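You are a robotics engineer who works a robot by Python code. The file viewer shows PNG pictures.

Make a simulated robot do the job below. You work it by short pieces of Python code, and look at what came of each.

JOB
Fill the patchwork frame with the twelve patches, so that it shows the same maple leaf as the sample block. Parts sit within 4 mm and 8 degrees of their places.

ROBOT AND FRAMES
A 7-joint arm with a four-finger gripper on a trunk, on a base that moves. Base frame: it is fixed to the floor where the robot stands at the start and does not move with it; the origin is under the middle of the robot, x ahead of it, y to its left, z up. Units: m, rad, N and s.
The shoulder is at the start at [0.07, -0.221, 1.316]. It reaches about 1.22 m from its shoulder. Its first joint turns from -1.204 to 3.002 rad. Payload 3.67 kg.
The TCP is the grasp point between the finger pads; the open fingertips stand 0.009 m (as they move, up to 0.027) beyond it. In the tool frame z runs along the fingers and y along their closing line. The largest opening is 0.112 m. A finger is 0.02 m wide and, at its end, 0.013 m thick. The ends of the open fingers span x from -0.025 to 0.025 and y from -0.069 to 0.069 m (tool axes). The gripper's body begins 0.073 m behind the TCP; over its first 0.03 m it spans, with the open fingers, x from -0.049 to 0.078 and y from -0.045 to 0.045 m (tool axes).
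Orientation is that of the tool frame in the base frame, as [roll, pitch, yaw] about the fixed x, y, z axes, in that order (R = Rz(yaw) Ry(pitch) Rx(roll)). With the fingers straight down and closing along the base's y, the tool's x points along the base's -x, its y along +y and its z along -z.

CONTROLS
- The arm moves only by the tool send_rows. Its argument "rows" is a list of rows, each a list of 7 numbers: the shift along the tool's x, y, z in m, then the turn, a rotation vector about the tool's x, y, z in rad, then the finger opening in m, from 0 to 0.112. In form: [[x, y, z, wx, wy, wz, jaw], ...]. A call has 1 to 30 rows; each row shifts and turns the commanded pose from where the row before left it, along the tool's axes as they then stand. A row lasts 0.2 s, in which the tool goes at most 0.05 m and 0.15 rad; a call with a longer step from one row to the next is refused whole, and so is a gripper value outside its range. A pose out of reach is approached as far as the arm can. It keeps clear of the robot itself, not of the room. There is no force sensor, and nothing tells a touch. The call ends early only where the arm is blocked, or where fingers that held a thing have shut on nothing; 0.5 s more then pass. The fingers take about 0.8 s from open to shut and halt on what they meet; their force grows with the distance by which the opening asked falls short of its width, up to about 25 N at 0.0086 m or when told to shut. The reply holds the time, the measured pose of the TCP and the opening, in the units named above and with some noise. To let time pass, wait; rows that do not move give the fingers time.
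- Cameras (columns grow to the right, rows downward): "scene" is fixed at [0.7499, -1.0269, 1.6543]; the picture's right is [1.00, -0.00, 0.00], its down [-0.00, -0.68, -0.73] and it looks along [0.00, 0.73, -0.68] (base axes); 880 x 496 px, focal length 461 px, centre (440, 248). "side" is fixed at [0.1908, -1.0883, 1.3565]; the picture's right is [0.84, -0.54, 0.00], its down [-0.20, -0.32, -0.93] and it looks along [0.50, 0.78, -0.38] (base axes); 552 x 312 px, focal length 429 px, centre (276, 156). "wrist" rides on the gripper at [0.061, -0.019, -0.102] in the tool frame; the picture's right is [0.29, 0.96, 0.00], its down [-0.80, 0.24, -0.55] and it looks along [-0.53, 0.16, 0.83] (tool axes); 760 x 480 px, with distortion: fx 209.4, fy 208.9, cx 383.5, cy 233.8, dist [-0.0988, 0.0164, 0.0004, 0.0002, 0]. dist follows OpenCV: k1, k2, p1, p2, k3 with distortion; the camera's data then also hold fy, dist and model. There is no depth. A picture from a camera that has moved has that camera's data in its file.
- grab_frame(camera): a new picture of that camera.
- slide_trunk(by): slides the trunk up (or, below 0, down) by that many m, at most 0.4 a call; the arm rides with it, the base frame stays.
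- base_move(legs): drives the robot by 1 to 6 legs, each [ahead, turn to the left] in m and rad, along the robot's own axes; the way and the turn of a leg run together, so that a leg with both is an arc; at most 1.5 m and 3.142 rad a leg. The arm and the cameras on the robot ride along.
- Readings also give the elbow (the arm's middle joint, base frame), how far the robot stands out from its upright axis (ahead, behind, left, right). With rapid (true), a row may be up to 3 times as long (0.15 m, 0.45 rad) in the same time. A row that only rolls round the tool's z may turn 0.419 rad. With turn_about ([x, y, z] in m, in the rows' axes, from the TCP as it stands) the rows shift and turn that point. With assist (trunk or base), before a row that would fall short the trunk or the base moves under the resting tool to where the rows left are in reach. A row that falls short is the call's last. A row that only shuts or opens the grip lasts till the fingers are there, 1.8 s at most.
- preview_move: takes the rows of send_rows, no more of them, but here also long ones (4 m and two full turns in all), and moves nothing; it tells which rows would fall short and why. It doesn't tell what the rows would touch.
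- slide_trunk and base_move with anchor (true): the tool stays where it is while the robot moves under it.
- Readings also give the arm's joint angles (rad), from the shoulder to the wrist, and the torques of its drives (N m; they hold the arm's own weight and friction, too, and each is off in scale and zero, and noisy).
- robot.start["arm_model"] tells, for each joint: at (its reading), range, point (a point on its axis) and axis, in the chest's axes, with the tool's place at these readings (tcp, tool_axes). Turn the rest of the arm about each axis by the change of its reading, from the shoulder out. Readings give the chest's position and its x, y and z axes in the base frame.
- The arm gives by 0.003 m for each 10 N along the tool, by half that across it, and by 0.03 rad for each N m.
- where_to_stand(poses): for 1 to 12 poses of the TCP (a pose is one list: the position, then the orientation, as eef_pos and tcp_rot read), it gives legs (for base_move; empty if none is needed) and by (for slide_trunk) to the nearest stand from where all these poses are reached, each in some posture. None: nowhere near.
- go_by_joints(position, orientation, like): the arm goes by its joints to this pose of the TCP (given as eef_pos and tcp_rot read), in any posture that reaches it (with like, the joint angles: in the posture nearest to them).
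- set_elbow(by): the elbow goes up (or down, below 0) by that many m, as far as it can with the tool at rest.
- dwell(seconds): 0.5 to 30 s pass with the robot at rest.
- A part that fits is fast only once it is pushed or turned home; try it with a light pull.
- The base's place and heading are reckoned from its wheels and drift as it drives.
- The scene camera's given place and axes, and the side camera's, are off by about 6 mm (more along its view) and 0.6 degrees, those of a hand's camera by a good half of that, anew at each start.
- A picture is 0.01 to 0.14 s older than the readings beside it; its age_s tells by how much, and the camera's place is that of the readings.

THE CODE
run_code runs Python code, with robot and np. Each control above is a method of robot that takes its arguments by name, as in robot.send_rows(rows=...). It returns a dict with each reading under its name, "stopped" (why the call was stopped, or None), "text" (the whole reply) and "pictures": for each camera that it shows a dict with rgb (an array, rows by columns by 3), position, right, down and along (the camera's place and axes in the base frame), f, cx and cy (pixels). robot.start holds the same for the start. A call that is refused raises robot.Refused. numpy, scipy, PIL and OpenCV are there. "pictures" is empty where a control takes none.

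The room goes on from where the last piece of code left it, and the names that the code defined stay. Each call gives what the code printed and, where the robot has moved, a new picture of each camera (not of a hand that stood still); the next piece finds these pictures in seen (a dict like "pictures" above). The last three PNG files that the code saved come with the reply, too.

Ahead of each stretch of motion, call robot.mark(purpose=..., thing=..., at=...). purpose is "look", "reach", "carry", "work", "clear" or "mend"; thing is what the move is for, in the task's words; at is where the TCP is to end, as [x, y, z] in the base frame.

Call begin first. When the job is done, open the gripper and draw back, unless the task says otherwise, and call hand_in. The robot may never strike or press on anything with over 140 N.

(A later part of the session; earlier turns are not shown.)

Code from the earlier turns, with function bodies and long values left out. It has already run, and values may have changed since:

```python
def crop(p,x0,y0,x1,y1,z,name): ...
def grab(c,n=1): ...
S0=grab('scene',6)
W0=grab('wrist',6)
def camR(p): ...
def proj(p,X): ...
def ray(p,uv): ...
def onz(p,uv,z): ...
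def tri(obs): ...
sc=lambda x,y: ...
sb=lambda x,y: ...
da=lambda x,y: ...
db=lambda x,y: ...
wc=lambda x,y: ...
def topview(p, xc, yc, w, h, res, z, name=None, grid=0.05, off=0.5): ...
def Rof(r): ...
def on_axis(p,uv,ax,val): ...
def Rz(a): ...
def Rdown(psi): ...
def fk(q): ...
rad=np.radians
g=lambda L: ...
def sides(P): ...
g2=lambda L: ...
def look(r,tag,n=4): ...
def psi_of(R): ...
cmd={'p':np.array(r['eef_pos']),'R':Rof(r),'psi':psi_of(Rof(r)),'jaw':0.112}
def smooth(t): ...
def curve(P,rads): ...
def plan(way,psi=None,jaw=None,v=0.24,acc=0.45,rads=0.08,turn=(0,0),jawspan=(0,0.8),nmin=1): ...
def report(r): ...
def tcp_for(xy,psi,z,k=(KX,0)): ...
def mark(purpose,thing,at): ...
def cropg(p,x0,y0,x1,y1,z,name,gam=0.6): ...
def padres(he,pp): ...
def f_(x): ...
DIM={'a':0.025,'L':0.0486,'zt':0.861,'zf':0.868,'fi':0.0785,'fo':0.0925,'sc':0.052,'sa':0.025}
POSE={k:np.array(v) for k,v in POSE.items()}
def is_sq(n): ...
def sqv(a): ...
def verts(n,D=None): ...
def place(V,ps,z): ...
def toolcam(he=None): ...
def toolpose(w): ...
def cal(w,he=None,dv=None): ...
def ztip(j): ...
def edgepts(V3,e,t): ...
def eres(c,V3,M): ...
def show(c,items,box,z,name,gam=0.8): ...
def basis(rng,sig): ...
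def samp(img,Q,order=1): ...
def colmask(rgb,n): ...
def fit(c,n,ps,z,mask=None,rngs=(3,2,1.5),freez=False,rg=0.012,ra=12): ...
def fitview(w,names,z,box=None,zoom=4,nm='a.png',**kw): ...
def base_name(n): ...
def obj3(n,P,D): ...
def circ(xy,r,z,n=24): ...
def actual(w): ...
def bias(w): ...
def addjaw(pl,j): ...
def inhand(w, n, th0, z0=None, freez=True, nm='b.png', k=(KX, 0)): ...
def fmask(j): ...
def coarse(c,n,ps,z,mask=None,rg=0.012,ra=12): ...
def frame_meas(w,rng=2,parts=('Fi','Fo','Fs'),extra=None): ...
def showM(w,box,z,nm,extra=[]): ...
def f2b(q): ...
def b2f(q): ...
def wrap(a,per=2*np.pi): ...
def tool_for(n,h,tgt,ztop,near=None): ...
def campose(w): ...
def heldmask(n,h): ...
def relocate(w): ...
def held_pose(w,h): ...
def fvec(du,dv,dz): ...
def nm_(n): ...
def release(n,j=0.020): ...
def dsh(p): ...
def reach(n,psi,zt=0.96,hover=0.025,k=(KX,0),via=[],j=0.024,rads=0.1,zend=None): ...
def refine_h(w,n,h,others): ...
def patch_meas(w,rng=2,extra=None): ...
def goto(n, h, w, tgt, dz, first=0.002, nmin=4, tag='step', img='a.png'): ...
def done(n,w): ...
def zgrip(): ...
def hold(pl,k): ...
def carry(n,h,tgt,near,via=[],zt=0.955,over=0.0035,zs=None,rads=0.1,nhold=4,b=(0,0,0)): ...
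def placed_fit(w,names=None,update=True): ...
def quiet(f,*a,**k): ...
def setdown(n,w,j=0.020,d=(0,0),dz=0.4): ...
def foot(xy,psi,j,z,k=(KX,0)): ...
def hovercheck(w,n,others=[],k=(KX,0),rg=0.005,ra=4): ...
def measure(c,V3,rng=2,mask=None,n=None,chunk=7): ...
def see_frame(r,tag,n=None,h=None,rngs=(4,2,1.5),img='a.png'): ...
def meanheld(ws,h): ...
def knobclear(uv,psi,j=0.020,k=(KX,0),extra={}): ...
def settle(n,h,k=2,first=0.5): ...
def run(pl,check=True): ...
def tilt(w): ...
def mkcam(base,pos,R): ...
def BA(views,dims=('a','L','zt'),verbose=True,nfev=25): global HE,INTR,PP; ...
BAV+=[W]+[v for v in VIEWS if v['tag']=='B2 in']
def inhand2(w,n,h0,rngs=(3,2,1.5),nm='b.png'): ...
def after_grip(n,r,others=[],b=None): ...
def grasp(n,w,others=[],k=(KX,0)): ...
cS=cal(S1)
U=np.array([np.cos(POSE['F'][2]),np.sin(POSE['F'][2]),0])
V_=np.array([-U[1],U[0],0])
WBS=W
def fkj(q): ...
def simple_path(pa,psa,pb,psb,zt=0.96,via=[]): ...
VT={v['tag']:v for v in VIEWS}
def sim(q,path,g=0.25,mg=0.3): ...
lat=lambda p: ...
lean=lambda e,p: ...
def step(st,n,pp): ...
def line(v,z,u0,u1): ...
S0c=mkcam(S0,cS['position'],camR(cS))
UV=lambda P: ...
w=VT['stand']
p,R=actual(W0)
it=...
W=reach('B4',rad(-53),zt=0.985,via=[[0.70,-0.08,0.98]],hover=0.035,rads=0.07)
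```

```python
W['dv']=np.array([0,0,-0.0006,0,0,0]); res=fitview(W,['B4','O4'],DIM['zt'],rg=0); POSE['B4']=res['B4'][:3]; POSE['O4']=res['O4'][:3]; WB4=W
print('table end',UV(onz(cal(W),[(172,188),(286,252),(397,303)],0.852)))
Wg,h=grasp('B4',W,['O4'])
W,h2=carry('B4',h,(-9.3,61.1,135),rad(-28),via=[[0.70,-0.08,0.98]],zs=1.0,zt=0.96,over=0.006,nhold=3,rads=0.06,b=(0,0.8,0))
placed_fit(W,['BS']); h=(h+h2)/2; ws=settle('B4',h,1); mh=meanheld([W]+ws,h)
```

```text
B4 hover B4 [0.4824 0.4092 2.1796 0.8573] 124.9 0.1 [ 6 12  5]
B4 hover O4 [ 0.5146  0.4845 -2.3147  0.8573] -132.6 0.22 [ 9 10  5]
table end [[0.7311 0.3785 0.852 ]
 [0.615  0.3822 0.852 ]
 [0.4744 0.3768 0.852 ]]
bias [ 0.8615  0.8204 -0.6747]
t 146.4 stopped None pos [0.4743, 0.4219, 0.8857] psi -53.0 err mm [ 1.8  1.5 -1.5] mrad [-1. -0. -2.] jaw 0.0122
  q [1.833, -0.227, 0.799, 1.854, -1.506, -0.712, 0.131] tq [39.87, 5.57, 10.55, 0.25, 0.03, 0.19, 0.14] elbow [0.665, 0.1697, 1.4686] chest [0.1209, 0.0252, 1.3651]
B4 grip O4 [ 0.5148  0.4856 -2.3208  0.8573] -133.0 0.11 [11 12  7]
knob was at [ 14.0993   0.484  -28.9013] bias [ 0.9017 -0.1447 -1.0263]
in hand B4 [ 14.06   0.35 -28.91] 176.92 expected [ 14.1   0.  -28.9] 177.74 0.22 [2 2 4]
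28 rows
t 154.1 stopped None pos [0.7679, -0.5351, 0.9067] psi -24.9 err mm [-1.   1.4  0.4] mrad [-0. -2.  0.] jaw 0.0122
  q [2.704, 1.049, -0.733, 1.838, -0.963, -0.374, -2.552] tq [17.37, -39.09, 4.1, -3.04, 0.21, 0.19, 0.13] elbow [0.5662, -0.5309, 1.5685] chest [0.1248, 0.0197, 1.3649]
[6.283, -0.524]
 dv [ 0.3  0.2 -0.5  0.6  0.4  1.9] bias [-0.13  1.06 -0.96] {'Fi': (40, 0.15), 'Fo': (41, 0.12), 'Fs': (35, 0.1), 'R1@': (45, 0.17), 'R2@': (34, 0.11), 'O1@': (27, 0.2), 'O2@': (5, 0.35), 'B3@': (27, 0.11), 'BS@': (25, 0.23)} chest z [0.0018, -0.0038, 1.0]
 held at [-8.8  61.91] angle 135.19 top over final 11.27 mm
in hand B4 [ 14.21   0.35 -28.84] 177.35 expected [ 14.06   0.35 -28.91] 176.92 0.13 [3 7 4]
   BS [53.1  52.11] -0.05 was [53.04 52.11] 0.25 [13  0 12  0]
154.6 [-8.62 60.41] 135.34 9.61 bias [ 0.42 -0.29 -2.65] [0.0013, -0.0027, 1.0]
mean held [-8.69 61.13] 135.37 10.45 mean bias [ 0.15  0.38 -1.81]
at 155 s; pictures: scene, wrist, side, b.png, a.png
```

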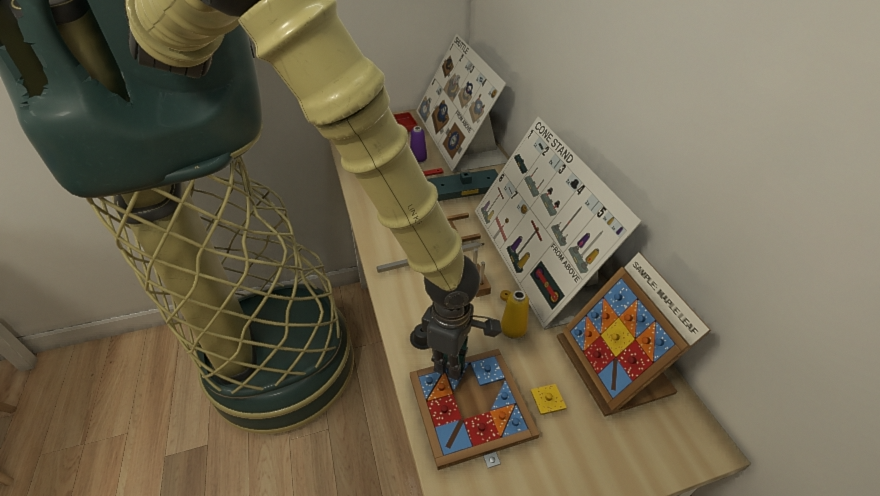

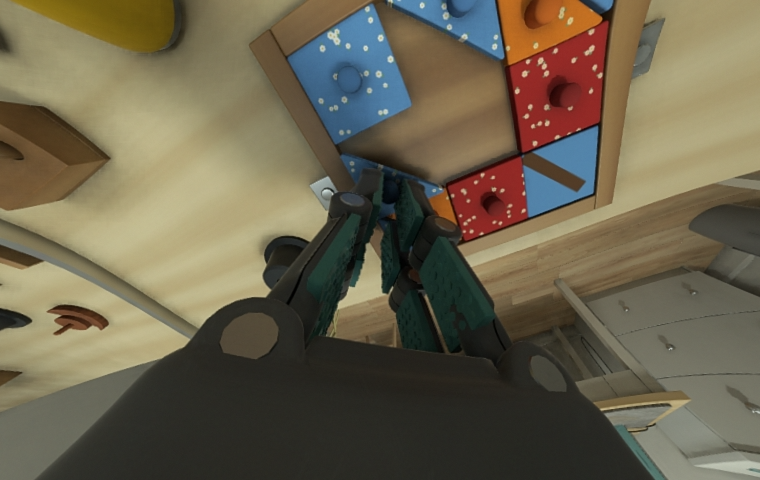

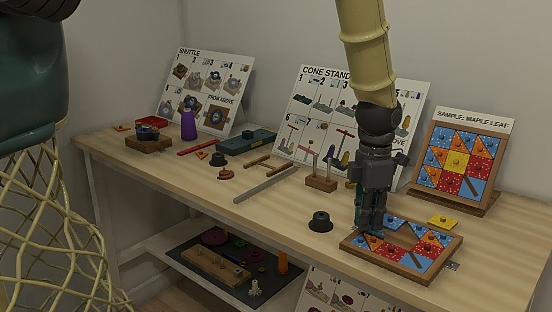

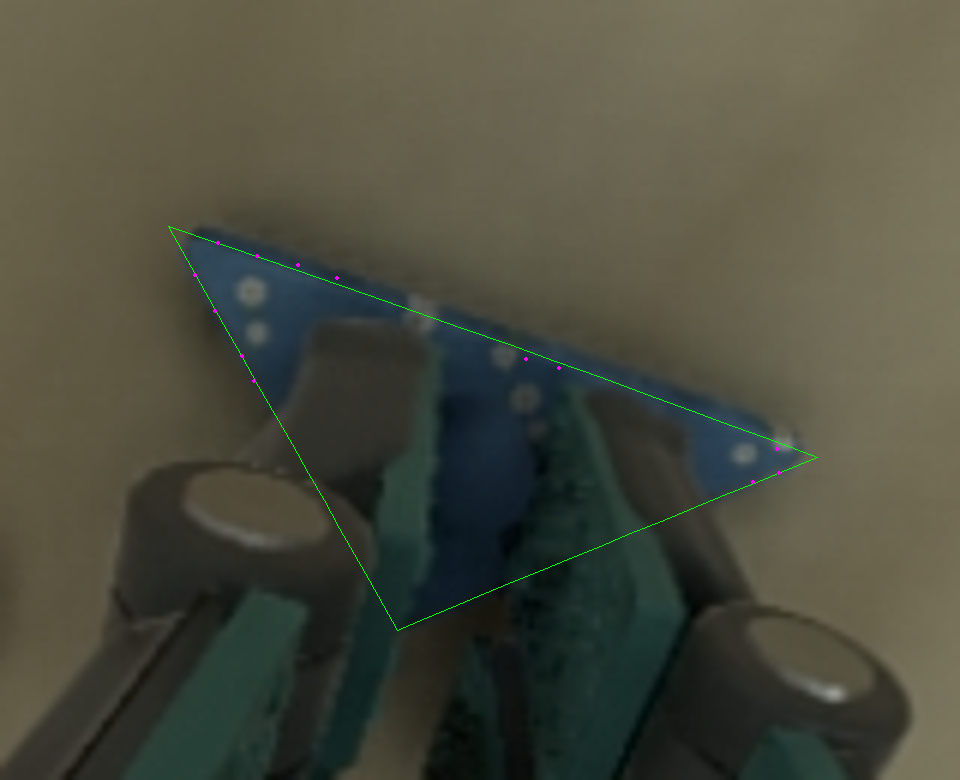

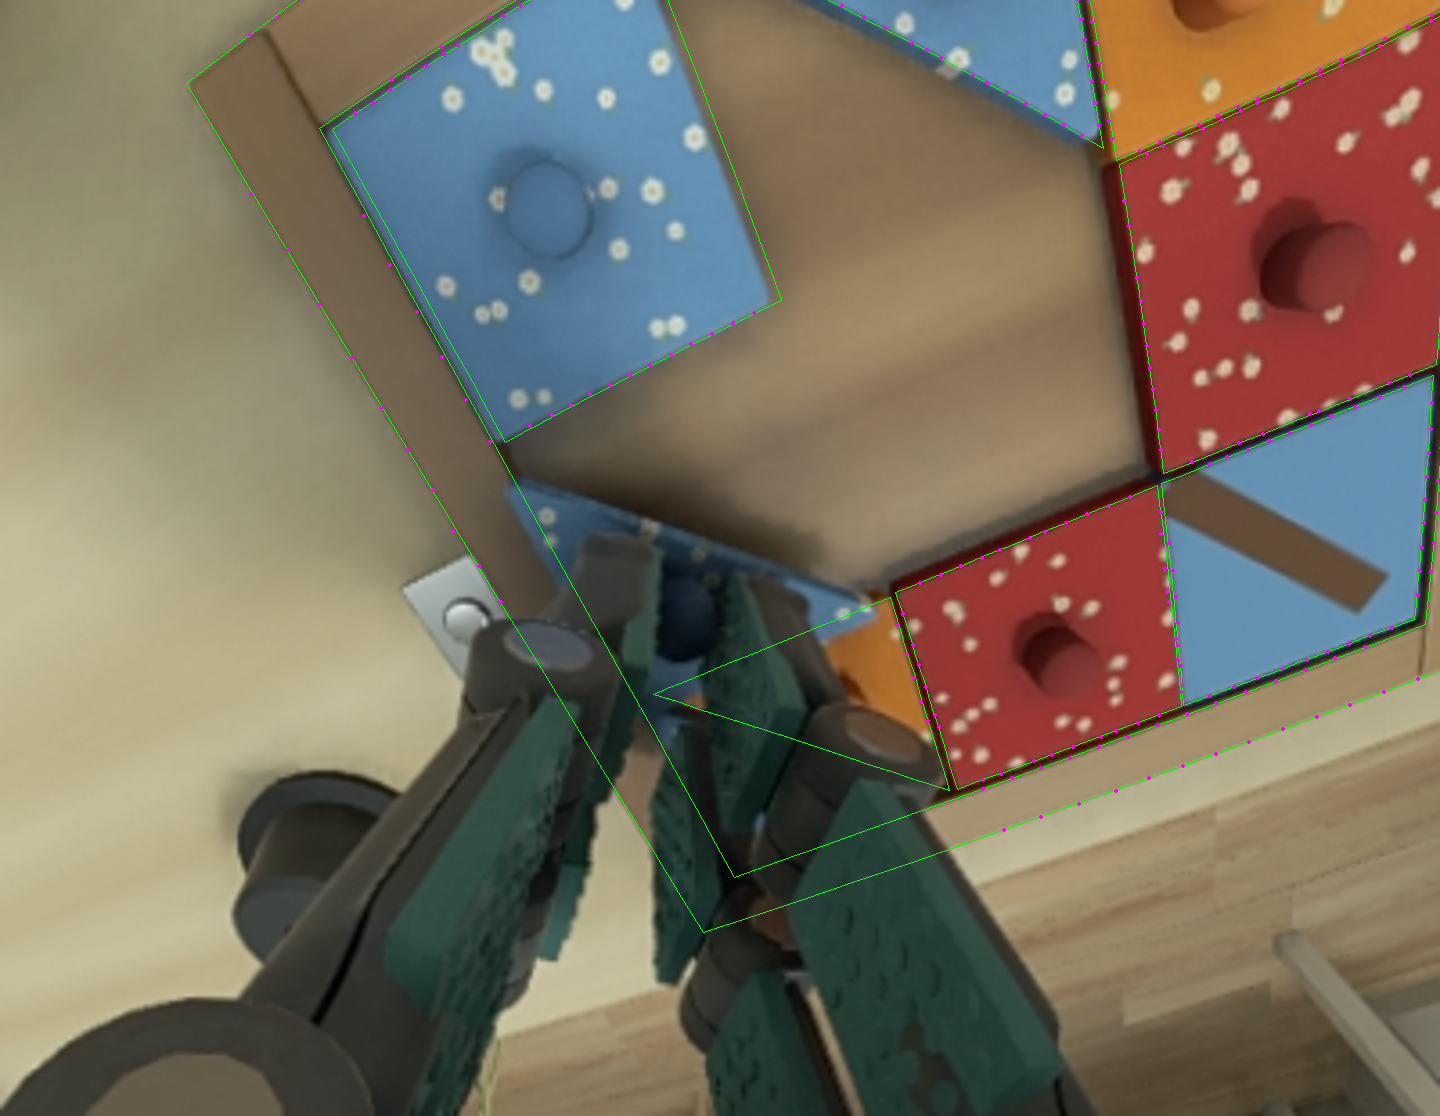

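```python
def refit_placed(w,names,n=None,h=None):
    ex=heldmask(n,h) if n else None
    for rn in (4,2,1.5):
        M=patch_meas(w,rn,ex); w['M'].update({k:v for k,v in M.items() if k[:-1] in names}); quiet(placed_fit,w,names) if rn>1.5 else placed_fit(w,names)
refit_placed(ws[-1],['BS'],'B4',h); BAV.append(ws[-1]); h=h2
W=goto('B4',h,meanheld([W]+ws,h),(-9.2,61.0,135),0.4,first=0.001,tag='in',nmin=7)
```

```text
BS [53.15 53.49] 0.05 was [53.14 53.49] 0.05 [13 14 12 15]
mean held [-8.63 61.08] 135.59 10.49 mean bias [ 0.15  0.38 -1.81]
move [-0.47  0.03] -10.09 turn -0.59
t 157.0 stopped None pos [0.7693, -0.5357, 0.8953] psi -25.5 err mm [ 0.9  0.9 -0.9] mrad [ 1. -2.  4.] jaw 0.0122
  q [2.672, 1.045, -0.717, 1.843, -0.972, -0.354, -2.525] tq [17.92, -38.31, 3.91, -2.85, 0.17, -0.06, -0.02] elbow [0.5752, -0.5256, 1.5664] chest [0.1254, 0.0135, 1.3654]
 dv [-0.6  0.3 -0.2  1.9  1.7  0.1] bias [-0.15  0.83 -0.71] {'Fi': (38, 0.09), 'Fo': (38, 0.23), 'Fs': (39, 0.08), 'R1@': (53, 0.16), 'R2@': (34, 0.21), 'O1@': (26, 0.08), 'O2@': (5, 0.39), 'B3@': (24, 0.17), 'BS@': (56, 0.13)} chest z [0.0038, -0.0083, 1.0]
 held at [-9.38 61.64] angle 135.06 top over final 1.45 mm
 miss (u,v,z,angle) [-0.18  0.64  1.05  0.06]
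at 157 s; pictures: scene, wrist, side, a.png
```

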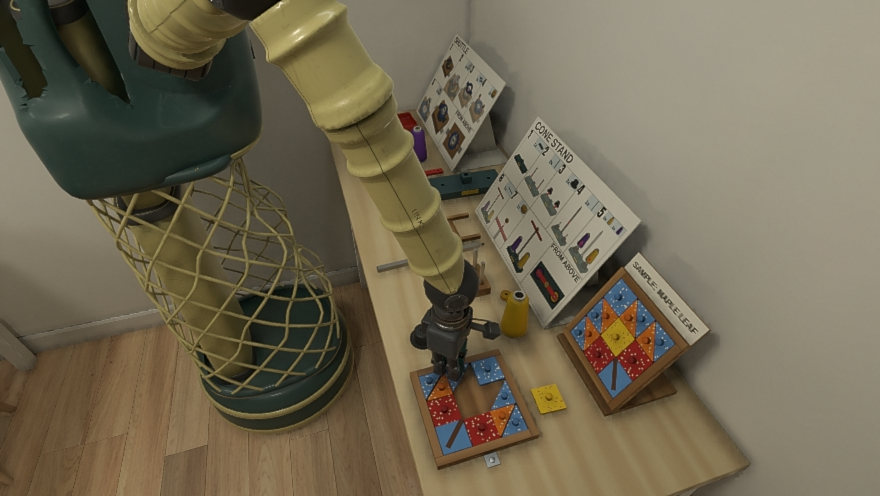

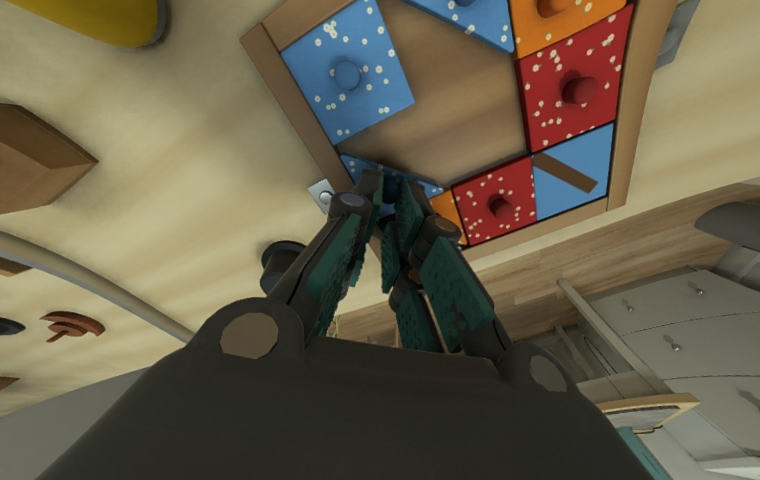

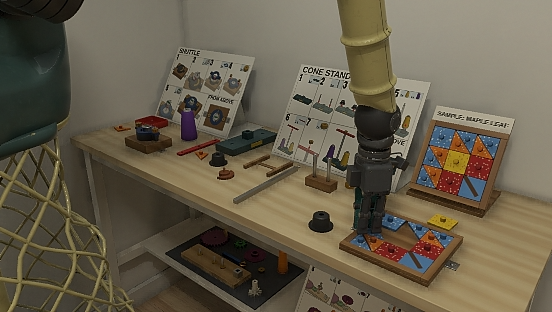

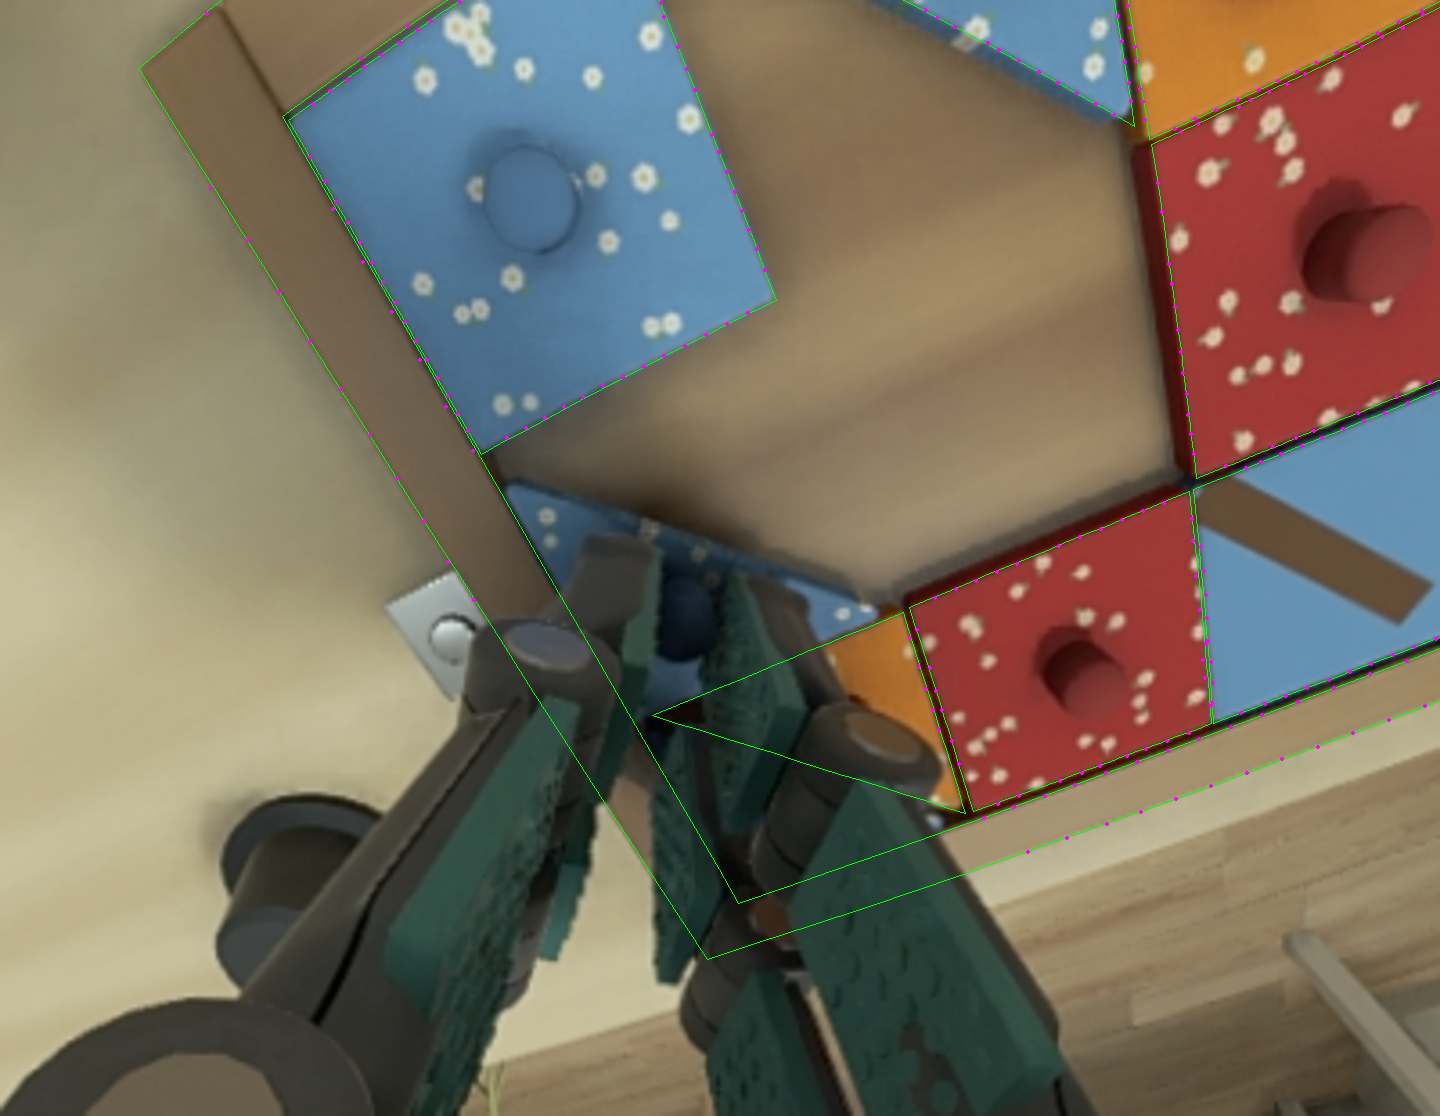

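```python
setdown('B4',W,dz=0.5)
K4=(0.014,0)
print(knobclear((44.3,9.5),rad(-35),k=K4))
W=reach('O4',rad(40),zt=0.985,via=[[0.70,-0.08,0.98],[0.53,0.36,0.985]],hover=0.035,rads=0.07,k=K4)
hovercheck(W,'O4',[],rg=0.005,ra=4,k=K4); print(bias(W)*1e3,tilt(W))
```

```text
t 157.8 stopped None pos [0.7675, -0.5342, 0.8951] psi -25.5 err mm [-0.9  2.4 -0.2] mrad [ 1. -2.  4.] jaw 0.0122
  q [2.674, 1.056, -0.716, 1.834, -0.97, -0.358, -2.531] tq [18.27, -37.99, 3.12, -3.02, 0.09, 0.14, -0.04] elbow [0.5734, -0.5288, 1.5637] chest [0.1241, 0.0168, 1.3653]
t 159.1 stopped None pos [0.7677, -0.536, 0.8946] psi -25.5 err mm [-0.7  0.6 -0.7] mrad [ 4. -1.  4.] jaw 0.0195
  q [2.674, 1.049, -0.719, 1.841, -0.97, -0.354, -2.529] tq [16.98, -39.01, 3.64, -2.88, -0.05, 0.15, 0.01] elbow [0.5725, -0.5264, 1.5663] chest [0.1261, 0.0129, 1.3659]
{'BS': 5.1, 'B3': 8.4, 'O1': 26.0}
27 rows 0.4556484075829371
t 167.6 stopped None pos [0.5051, 0.4767, 0.9222] psi 40.0 err mm [1.3 1.2 0.7] mrad [-1.  7. -5.] jaw 0.0234
  q [1.798, -0.185, 0.908, 1.724, -1.401, -0.85, -1.67] tq [41.8, 4.65, 13.26, -0.96, 0.16, 0.03, -0.03] elbow [0.6809, 0.1567, 1.455] chest [0.122, 0.0237, 1.3651]
 chest z [0.0003, -0.0002, 1.0] [2.618, -1.222]
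O4 hover O4 [ 0.515   0.4853 -2.3207  0.8573] -133.0 0.12 [ 7 12  2]
height by size: 0.10 mm
[1.6358 1.1945 1.204 ] [-2.1138  5.3451 -3.809 ]
at 168 s; pictures: scene, wrist, side, a.png
```

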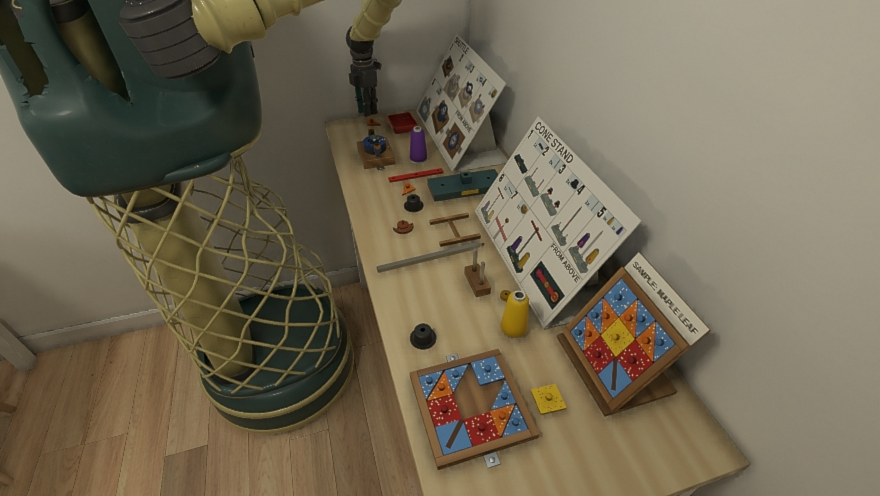

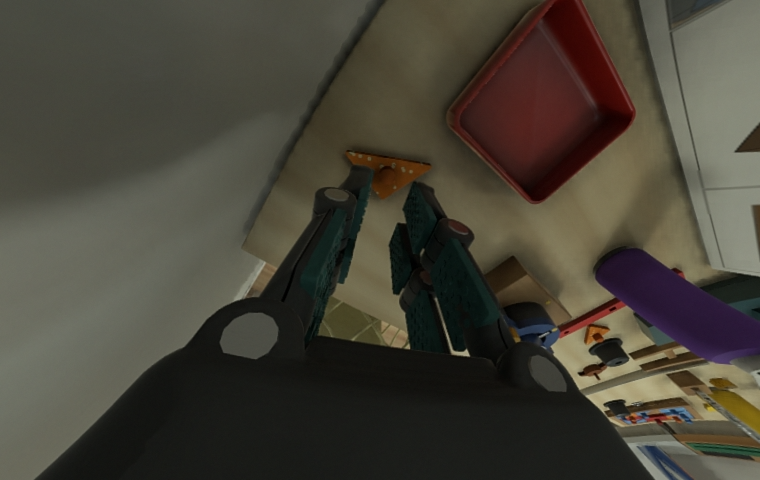

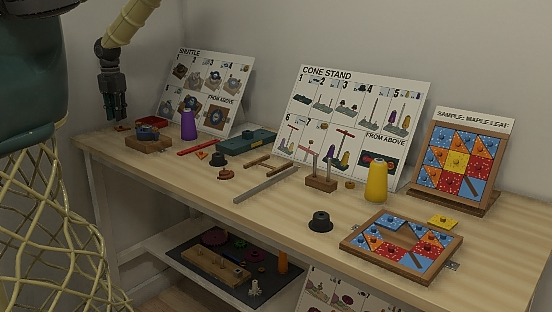

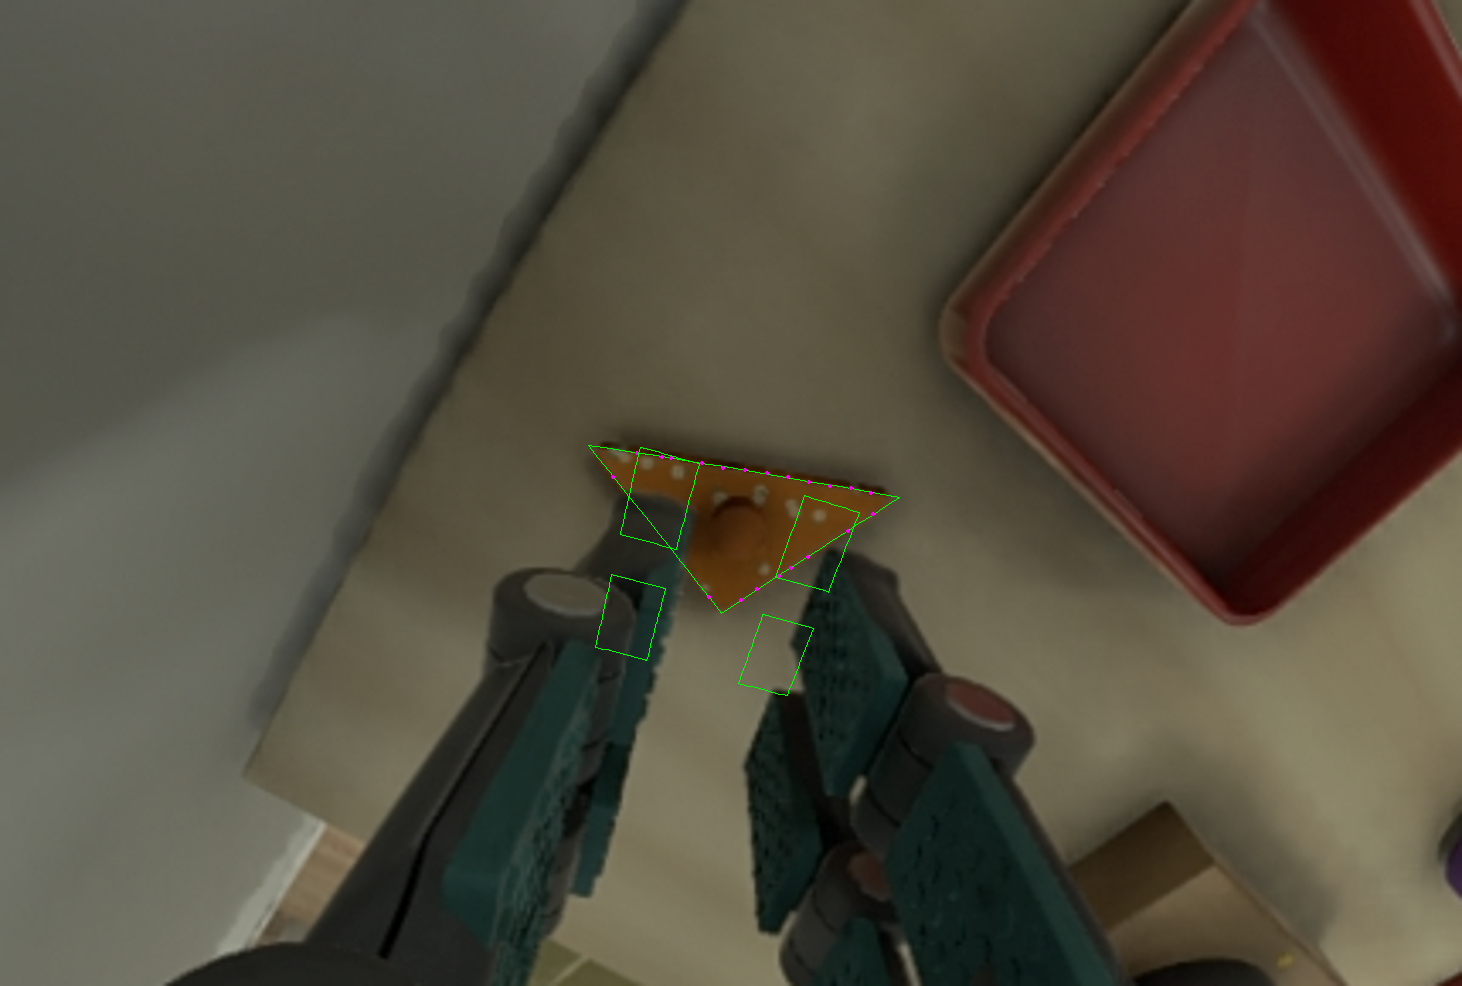

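```python
W['dv']=np.array([0,0,-0.0004,0,0,0])
Wg,h=grasp('O4',W,k=K4)
W,h2=carry('O4',h,(44.4,9.6,135),rad(-35),via=[[0.69,-0.08,0.98]],zs=0.995,zt=0.96,over=0.007,nhold=0,rads=0.07,b=(0.3,0.8,0))
placed_fit(W,['B3']); h=(h+h2)/2; ws=settle('O4',h,2,first=1.0); mh=meanheld(ws,h); print(knobclear((44.4,9.6),cmd['psi'],k=h[:2]))
```

```text
bias [1.6358 1.1945 0.804 ]
t 169.6 stopped None pos [0.504, 0.4768, 0.8861] psi 40.0 err mm [1.4 1.7 0.4] mrad [-3.  6. -5.] jaw 0.0123
  q [1.751, -0.206, 0.869, 1.693, -1.436, -0.824, -1.658] tq [41.98, 5.15, 12.49, -0.98, 0.32, 0.06, 0.09] elbow [0.6808, 0.167, 1.4303] chest [0.1217, 0.0239, 1.3648]
knob was at [ 14.3215   0.0145 -29.2191] bias [1.525  1.1107 0.912 ]
in hand O4 [ 14.83   0.2  -29.16] -172.59 expected [ 14.32   0.   -29.22] -172.71 0.16 [2 9 2]
30 rows
t 176.1 stopped None pos [0.8377, -0.5737, 0.9038] psi -35.4 err mm [ 2.1 -6.2 -3.8] mrad [ 2.  2. -6.] jaw 0.0123
  q [2.676, 1.082, -0.628, 1.7, -0.927, -0.499, -2.412] tq [19.5, -38.25, 5.95, -5.11, -0.04, -0.33, -0.22] elbow [0.5733, -0.5329, 1.5517] chest [0.1365, -0.0089, 1.367]
[6.283, -0.698]
 dv [-0.3  0.4 -0.4  1.   1.9  0.9] bias [ 2.23 -6.43 -4.11] {'Fi': (31, 0.21), 'Fo': (50, 0.17), 'Fs': (29, 0.11), 'R1@': (35, 0.14), 'R2@': (6, 0.14), 'B1@': (3, 0.28), 'B2@': (41, 0.38), 'O1@': (36, 0.08), 'B3@': (20, 0.5), 'BS@': (17, 0.27), 'Y': (26, 0.22)} chest z [0.0105, -0.0244, 0.9996]
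 held at [44.33  2.43] angle 134.74 top over final 9.03 mm
in hand O4 [ 14.74   0.17 -29.21] -173.03 expected [ 14.83   0.2  -29.16] -172.59 0.1 [3 6 2]
   B3 [61.52 -9.46] -45.39 was [61.6  -9.04] -45.08 [10  0 10]
177.1 [42.9   9.07] 134.56 14.32 bias [-1.06 -0.39  1.16] [0.0102, -0.0235, 0.9997]
177.6 [43.55  8.46] 134.54 14.41 bias [-0.26 -0.77  1.25] [0.0086, -0.0198, 0.9998]
mean held [43.23  8.76] 134.55 14.36 mean bias [-0.66 -0.58  1.2 ]
{'BS': 4.5, 'B3': 9.5, 'O1': 27.0}
at 178 s; pictures: scene, wrist, side, b.png, a.png
```

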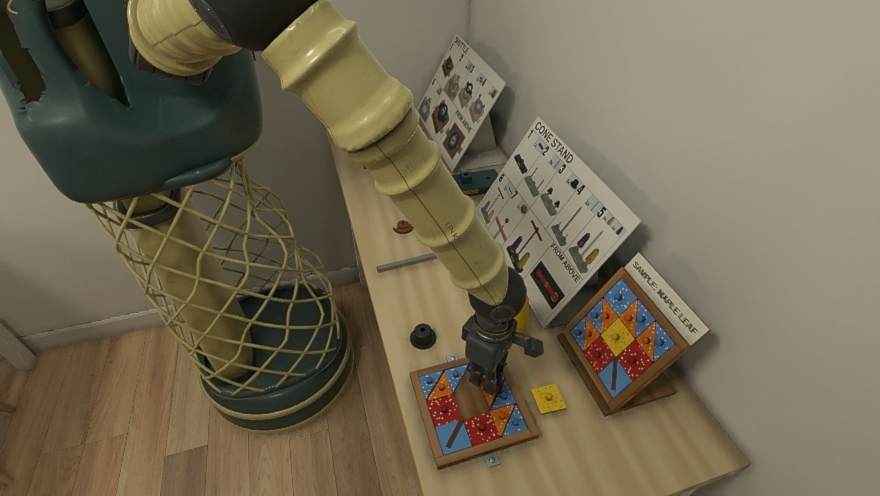

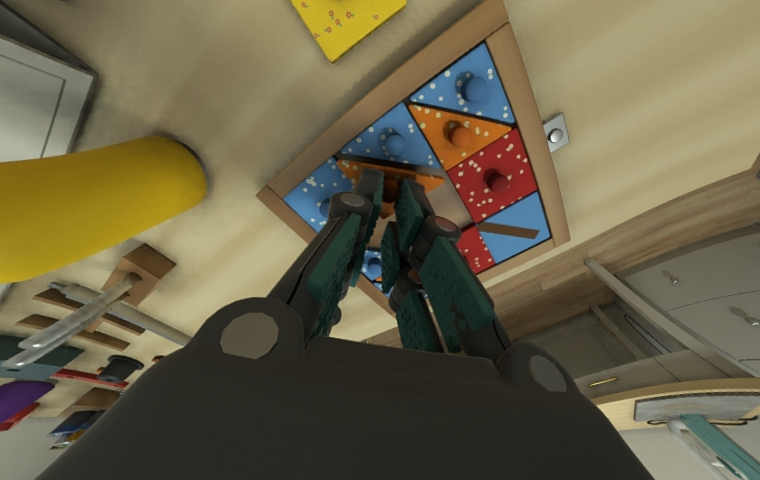

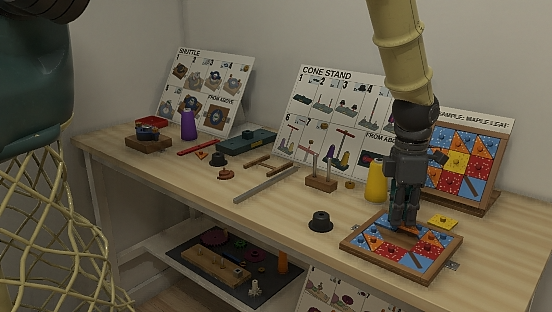

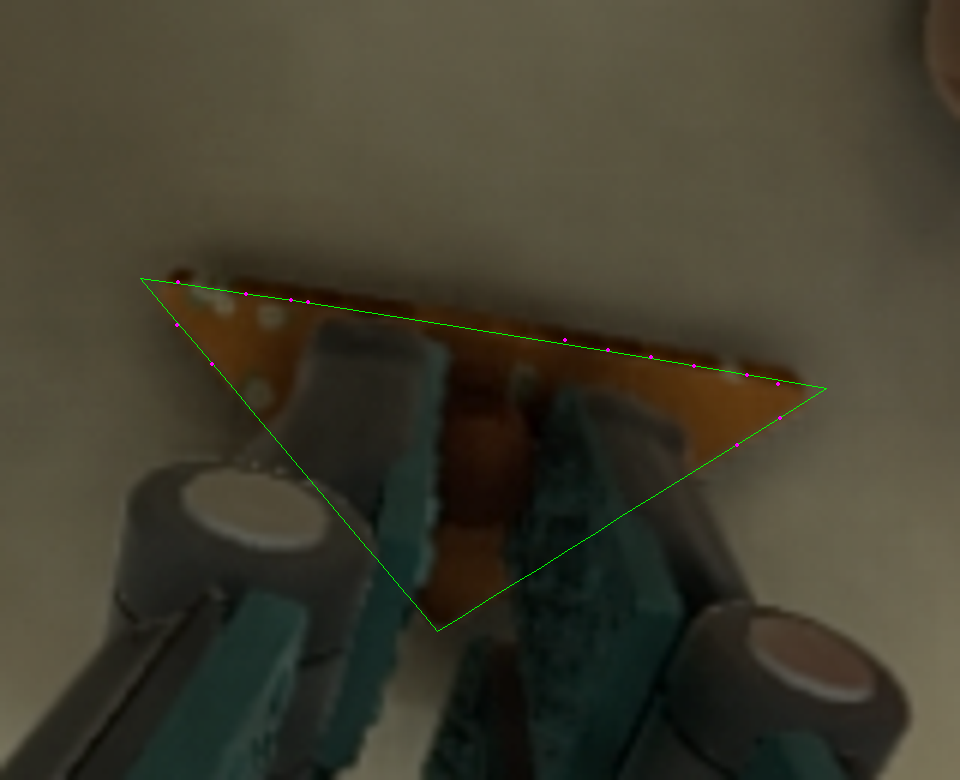

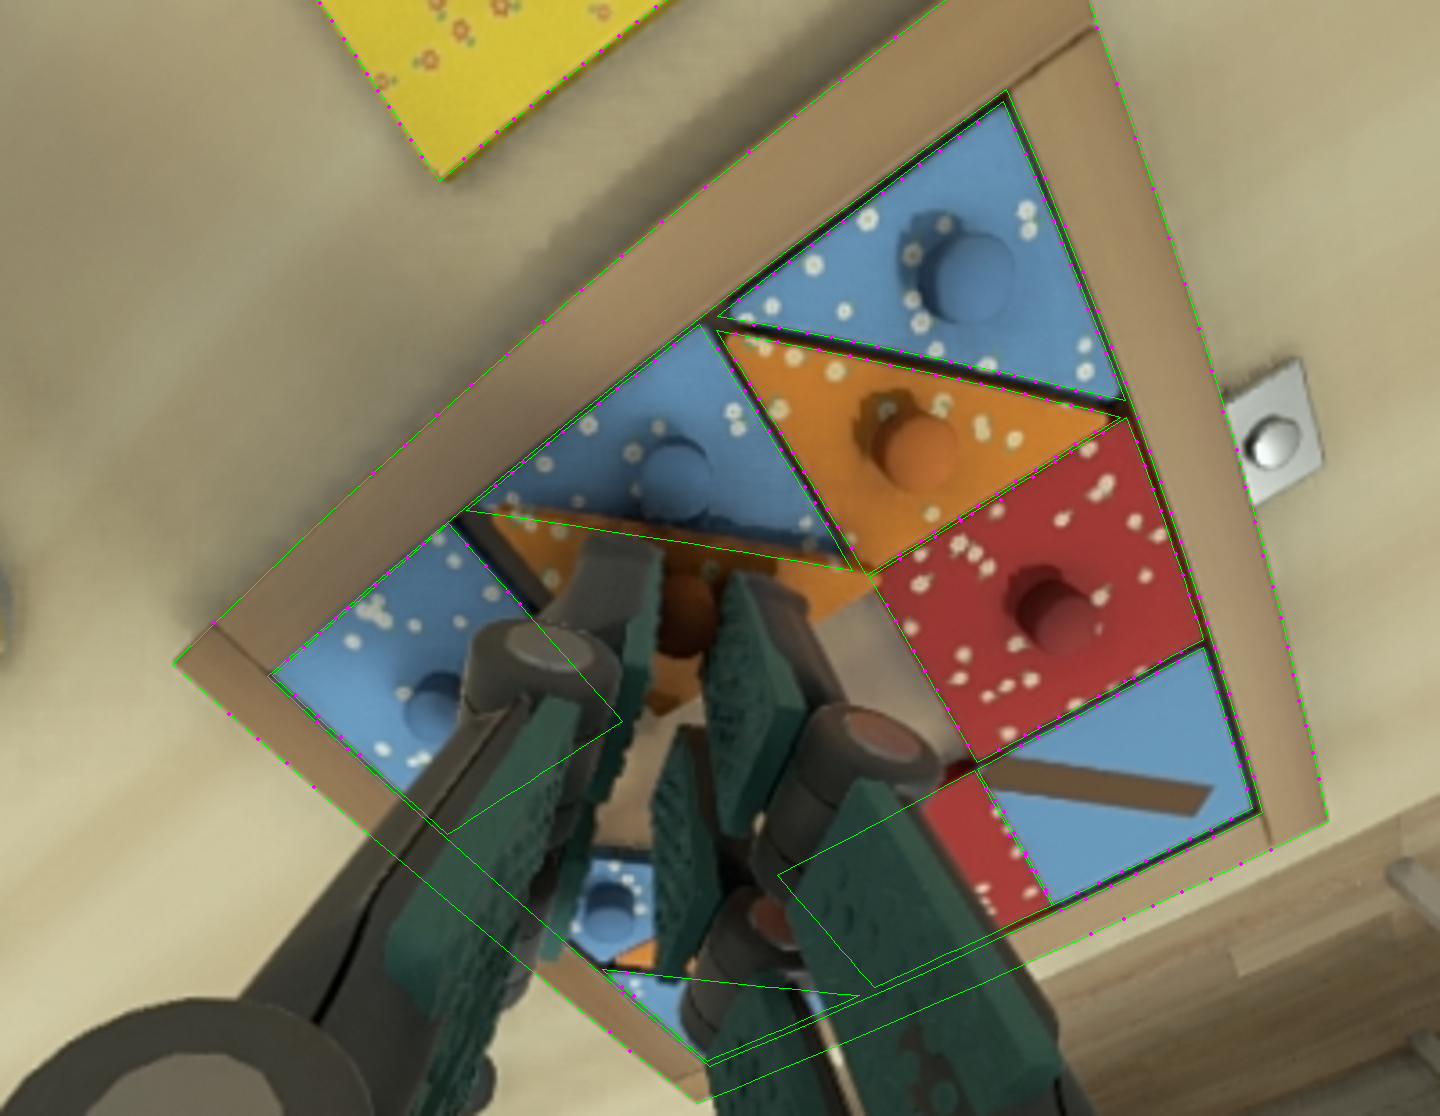

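```python
ws=settle('O4',h,2,first=2.0); refit_placed(ws[-1],['B3'],'O4',h); mh=meanheld(ws,h)
assert np.abs(bias(ws[0])-bias(ws[1])).max()<0.0012
W=goto('O4',h,mh,(43.9,9.4,135),1.0,first=0.003,tag='in',nmin=9)
```

```text
179.6 [44.14  7.66] 134.58 13.32 bias [ 0.53 -1.4   0.16] [0.0072, -0.0165, 0.9998]
180.1 [44.06  7.69] 134.59 13.34 bias [ 0.44 -1.39  0.19] [0.0073, -0.0168, 0.9998]
   B3 [61.57 -9.55] -45.37 was [61.58 -9.54] -45.43 [11 11 11]
mean held [44.1   7.68] 134.59 13.33 mean bias [ 0.48 -1.39  0.17]
move [-0.29  1.66] -12.33 turn 0.41
t 182.7 stopped None pos [0.8358, -0.565, 0.8945] psi -35.0 err mm [ 0.9  1.  -0.8] mrad [-1.  1. -4.] jaw 0.0123
  q [2.642, 1.101, -0.6, 1.689, -0.941, -0.496, -2.41] tq [19.38, -40.26, 5.33, -3.94, 0.28, -0.13, -0.05] elbow [0.5746, -0.5387, 1.5403] chest [0.1317, 0.0008, 1.3676]
 dv [-0.5  0.4  0.6  2.5  1.1 -0.3] bias [0.38 0.97 0.25] {'Fi': (32, 0.18), 'Fo': (49, 0.14), 'Fs': (30, 0.16), 'R1@': (39, 0.18), 'R2@': (10, 0.15), 'B2@': (45, 0.34), 'O1@': (40, 0.1), 'B3@': (41, 0.14), 'BS@': (13, 0.35), 'Y': (22, 0.27)} chest z [0.0077, -0.0176, 0.9998]
 held at [44.49 11.74] angle 135.01 top over final 1.05 mm
 miss (u,v,z,angle) [0.59 2.34 0.05 0.01]
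at 183 s; pictures: scene, wrist, side, a.png
```

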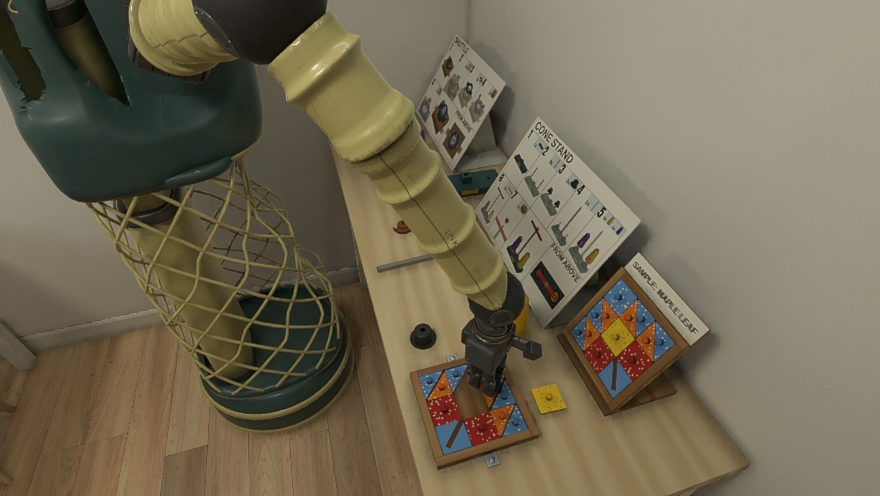

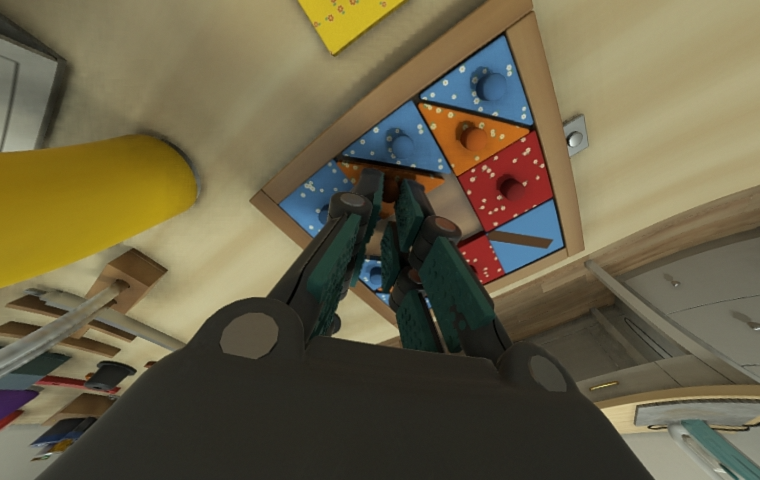

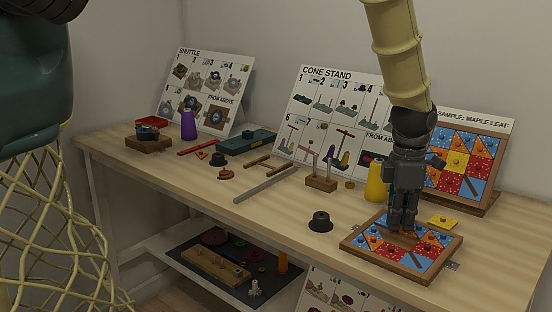

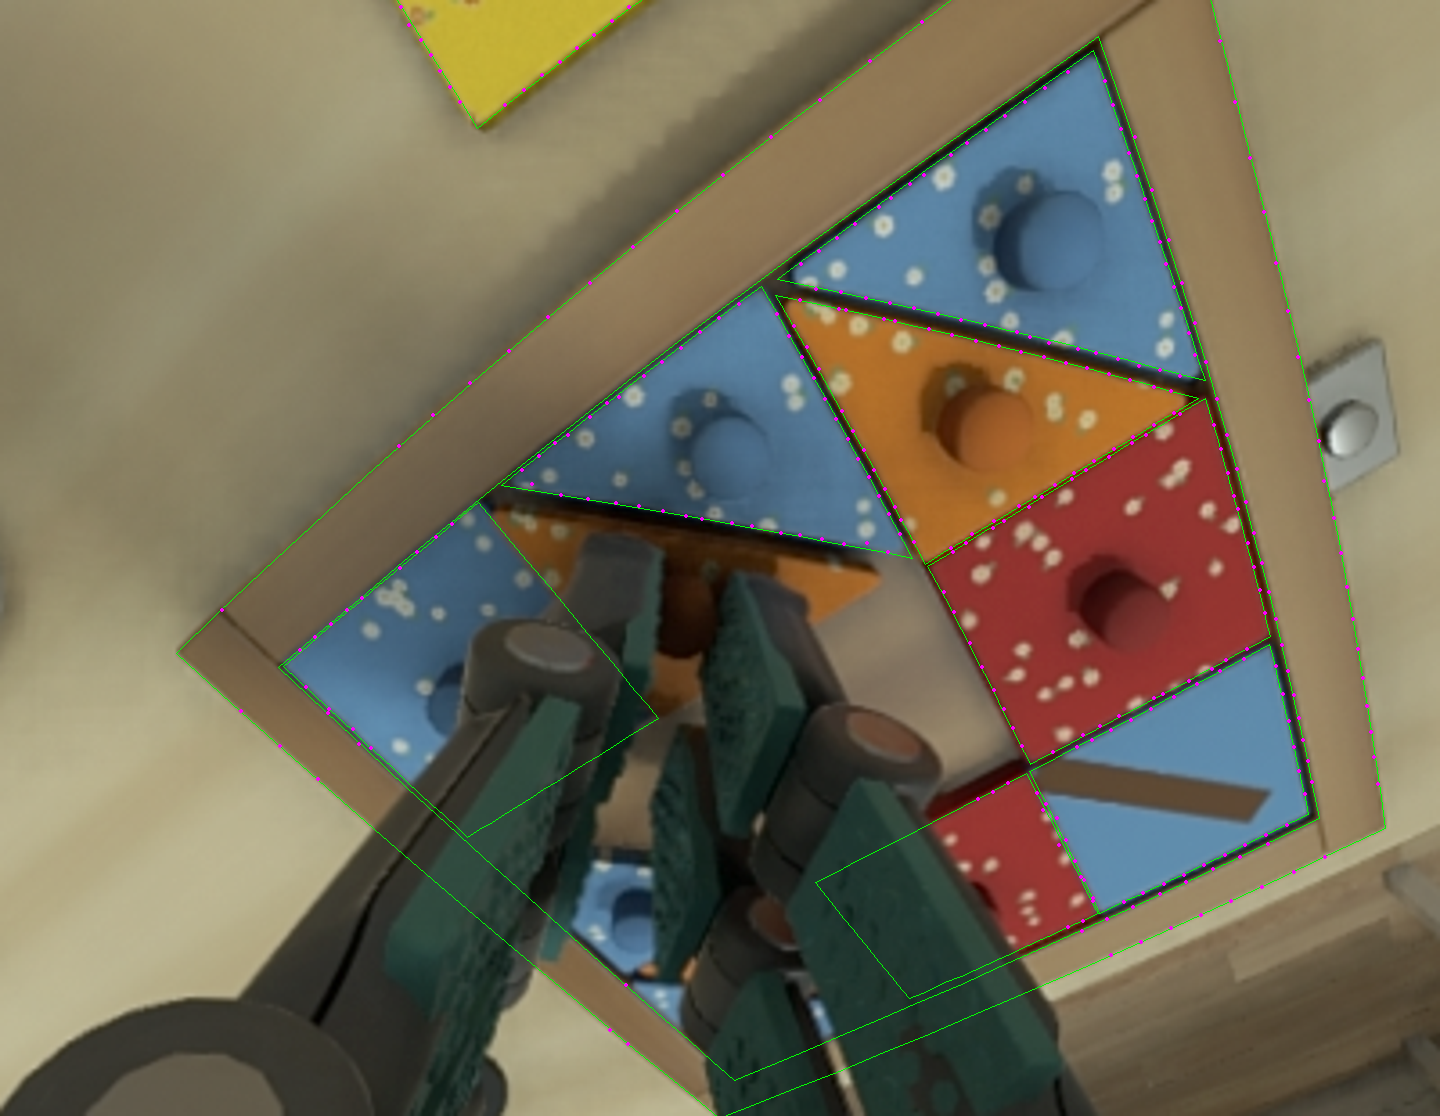

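```python
W=goto('O4',h,W,(44.3,9.0,135),0.3,tag='trim',nmin=5,img=None)
ws=settle('O4',h,1); W=ws[-1]
```

```text
move [-0.19 -2.73] -0.75 turn -0.01
t 183.8 stopped None pos [0.8356, -0.5666, 0.8945] psi -35.0 err mm [0.1 2.1 0. ] mrad [-1.  3. -3.] jaw 0.0123
  q [2.642, 1.107, -0.6, 1.681, -0.939, -0.501, -2.417] tq [19.08, -39.37, 4.76, -5.12, -0.07, 0.2, -0.02] elbow [0.5721, -0.5392, 1.5403] chest [0.1313, 0.0002, 1.3663]
 dv [ 0.5  0.3 -0.5  0.9  1.4  0.1] bias [0.39 1.37 0.1 ] {'Fi': (31, 0.17), 'Fo': (48, 0.2), 'Fs': (30, 0.14), 'R1@': (39, 0.27), 'R2@': (9, 0.17), 'B2@': (45, 0.36), 'O1@': (39, 0.12), 'B3@': (24, 0.06), 'BS@': (13, 0.39), 'Y': (23, 0.18)} chest z [0.0074, -0.017, 0.9998]
 held at [44.39  9.39] angle 135.01 top over final 0.14 mm
 miss (u,v,z,angle) [ 0.09  0.39 -0.16  0.01]
184.3 [44.43  9.26] 135.0 0.05 bias [0.45 1.26 0.01] [0.0075, -0.0171, 0.9998]
at 184 s; pictures: scene, wrist, side
```

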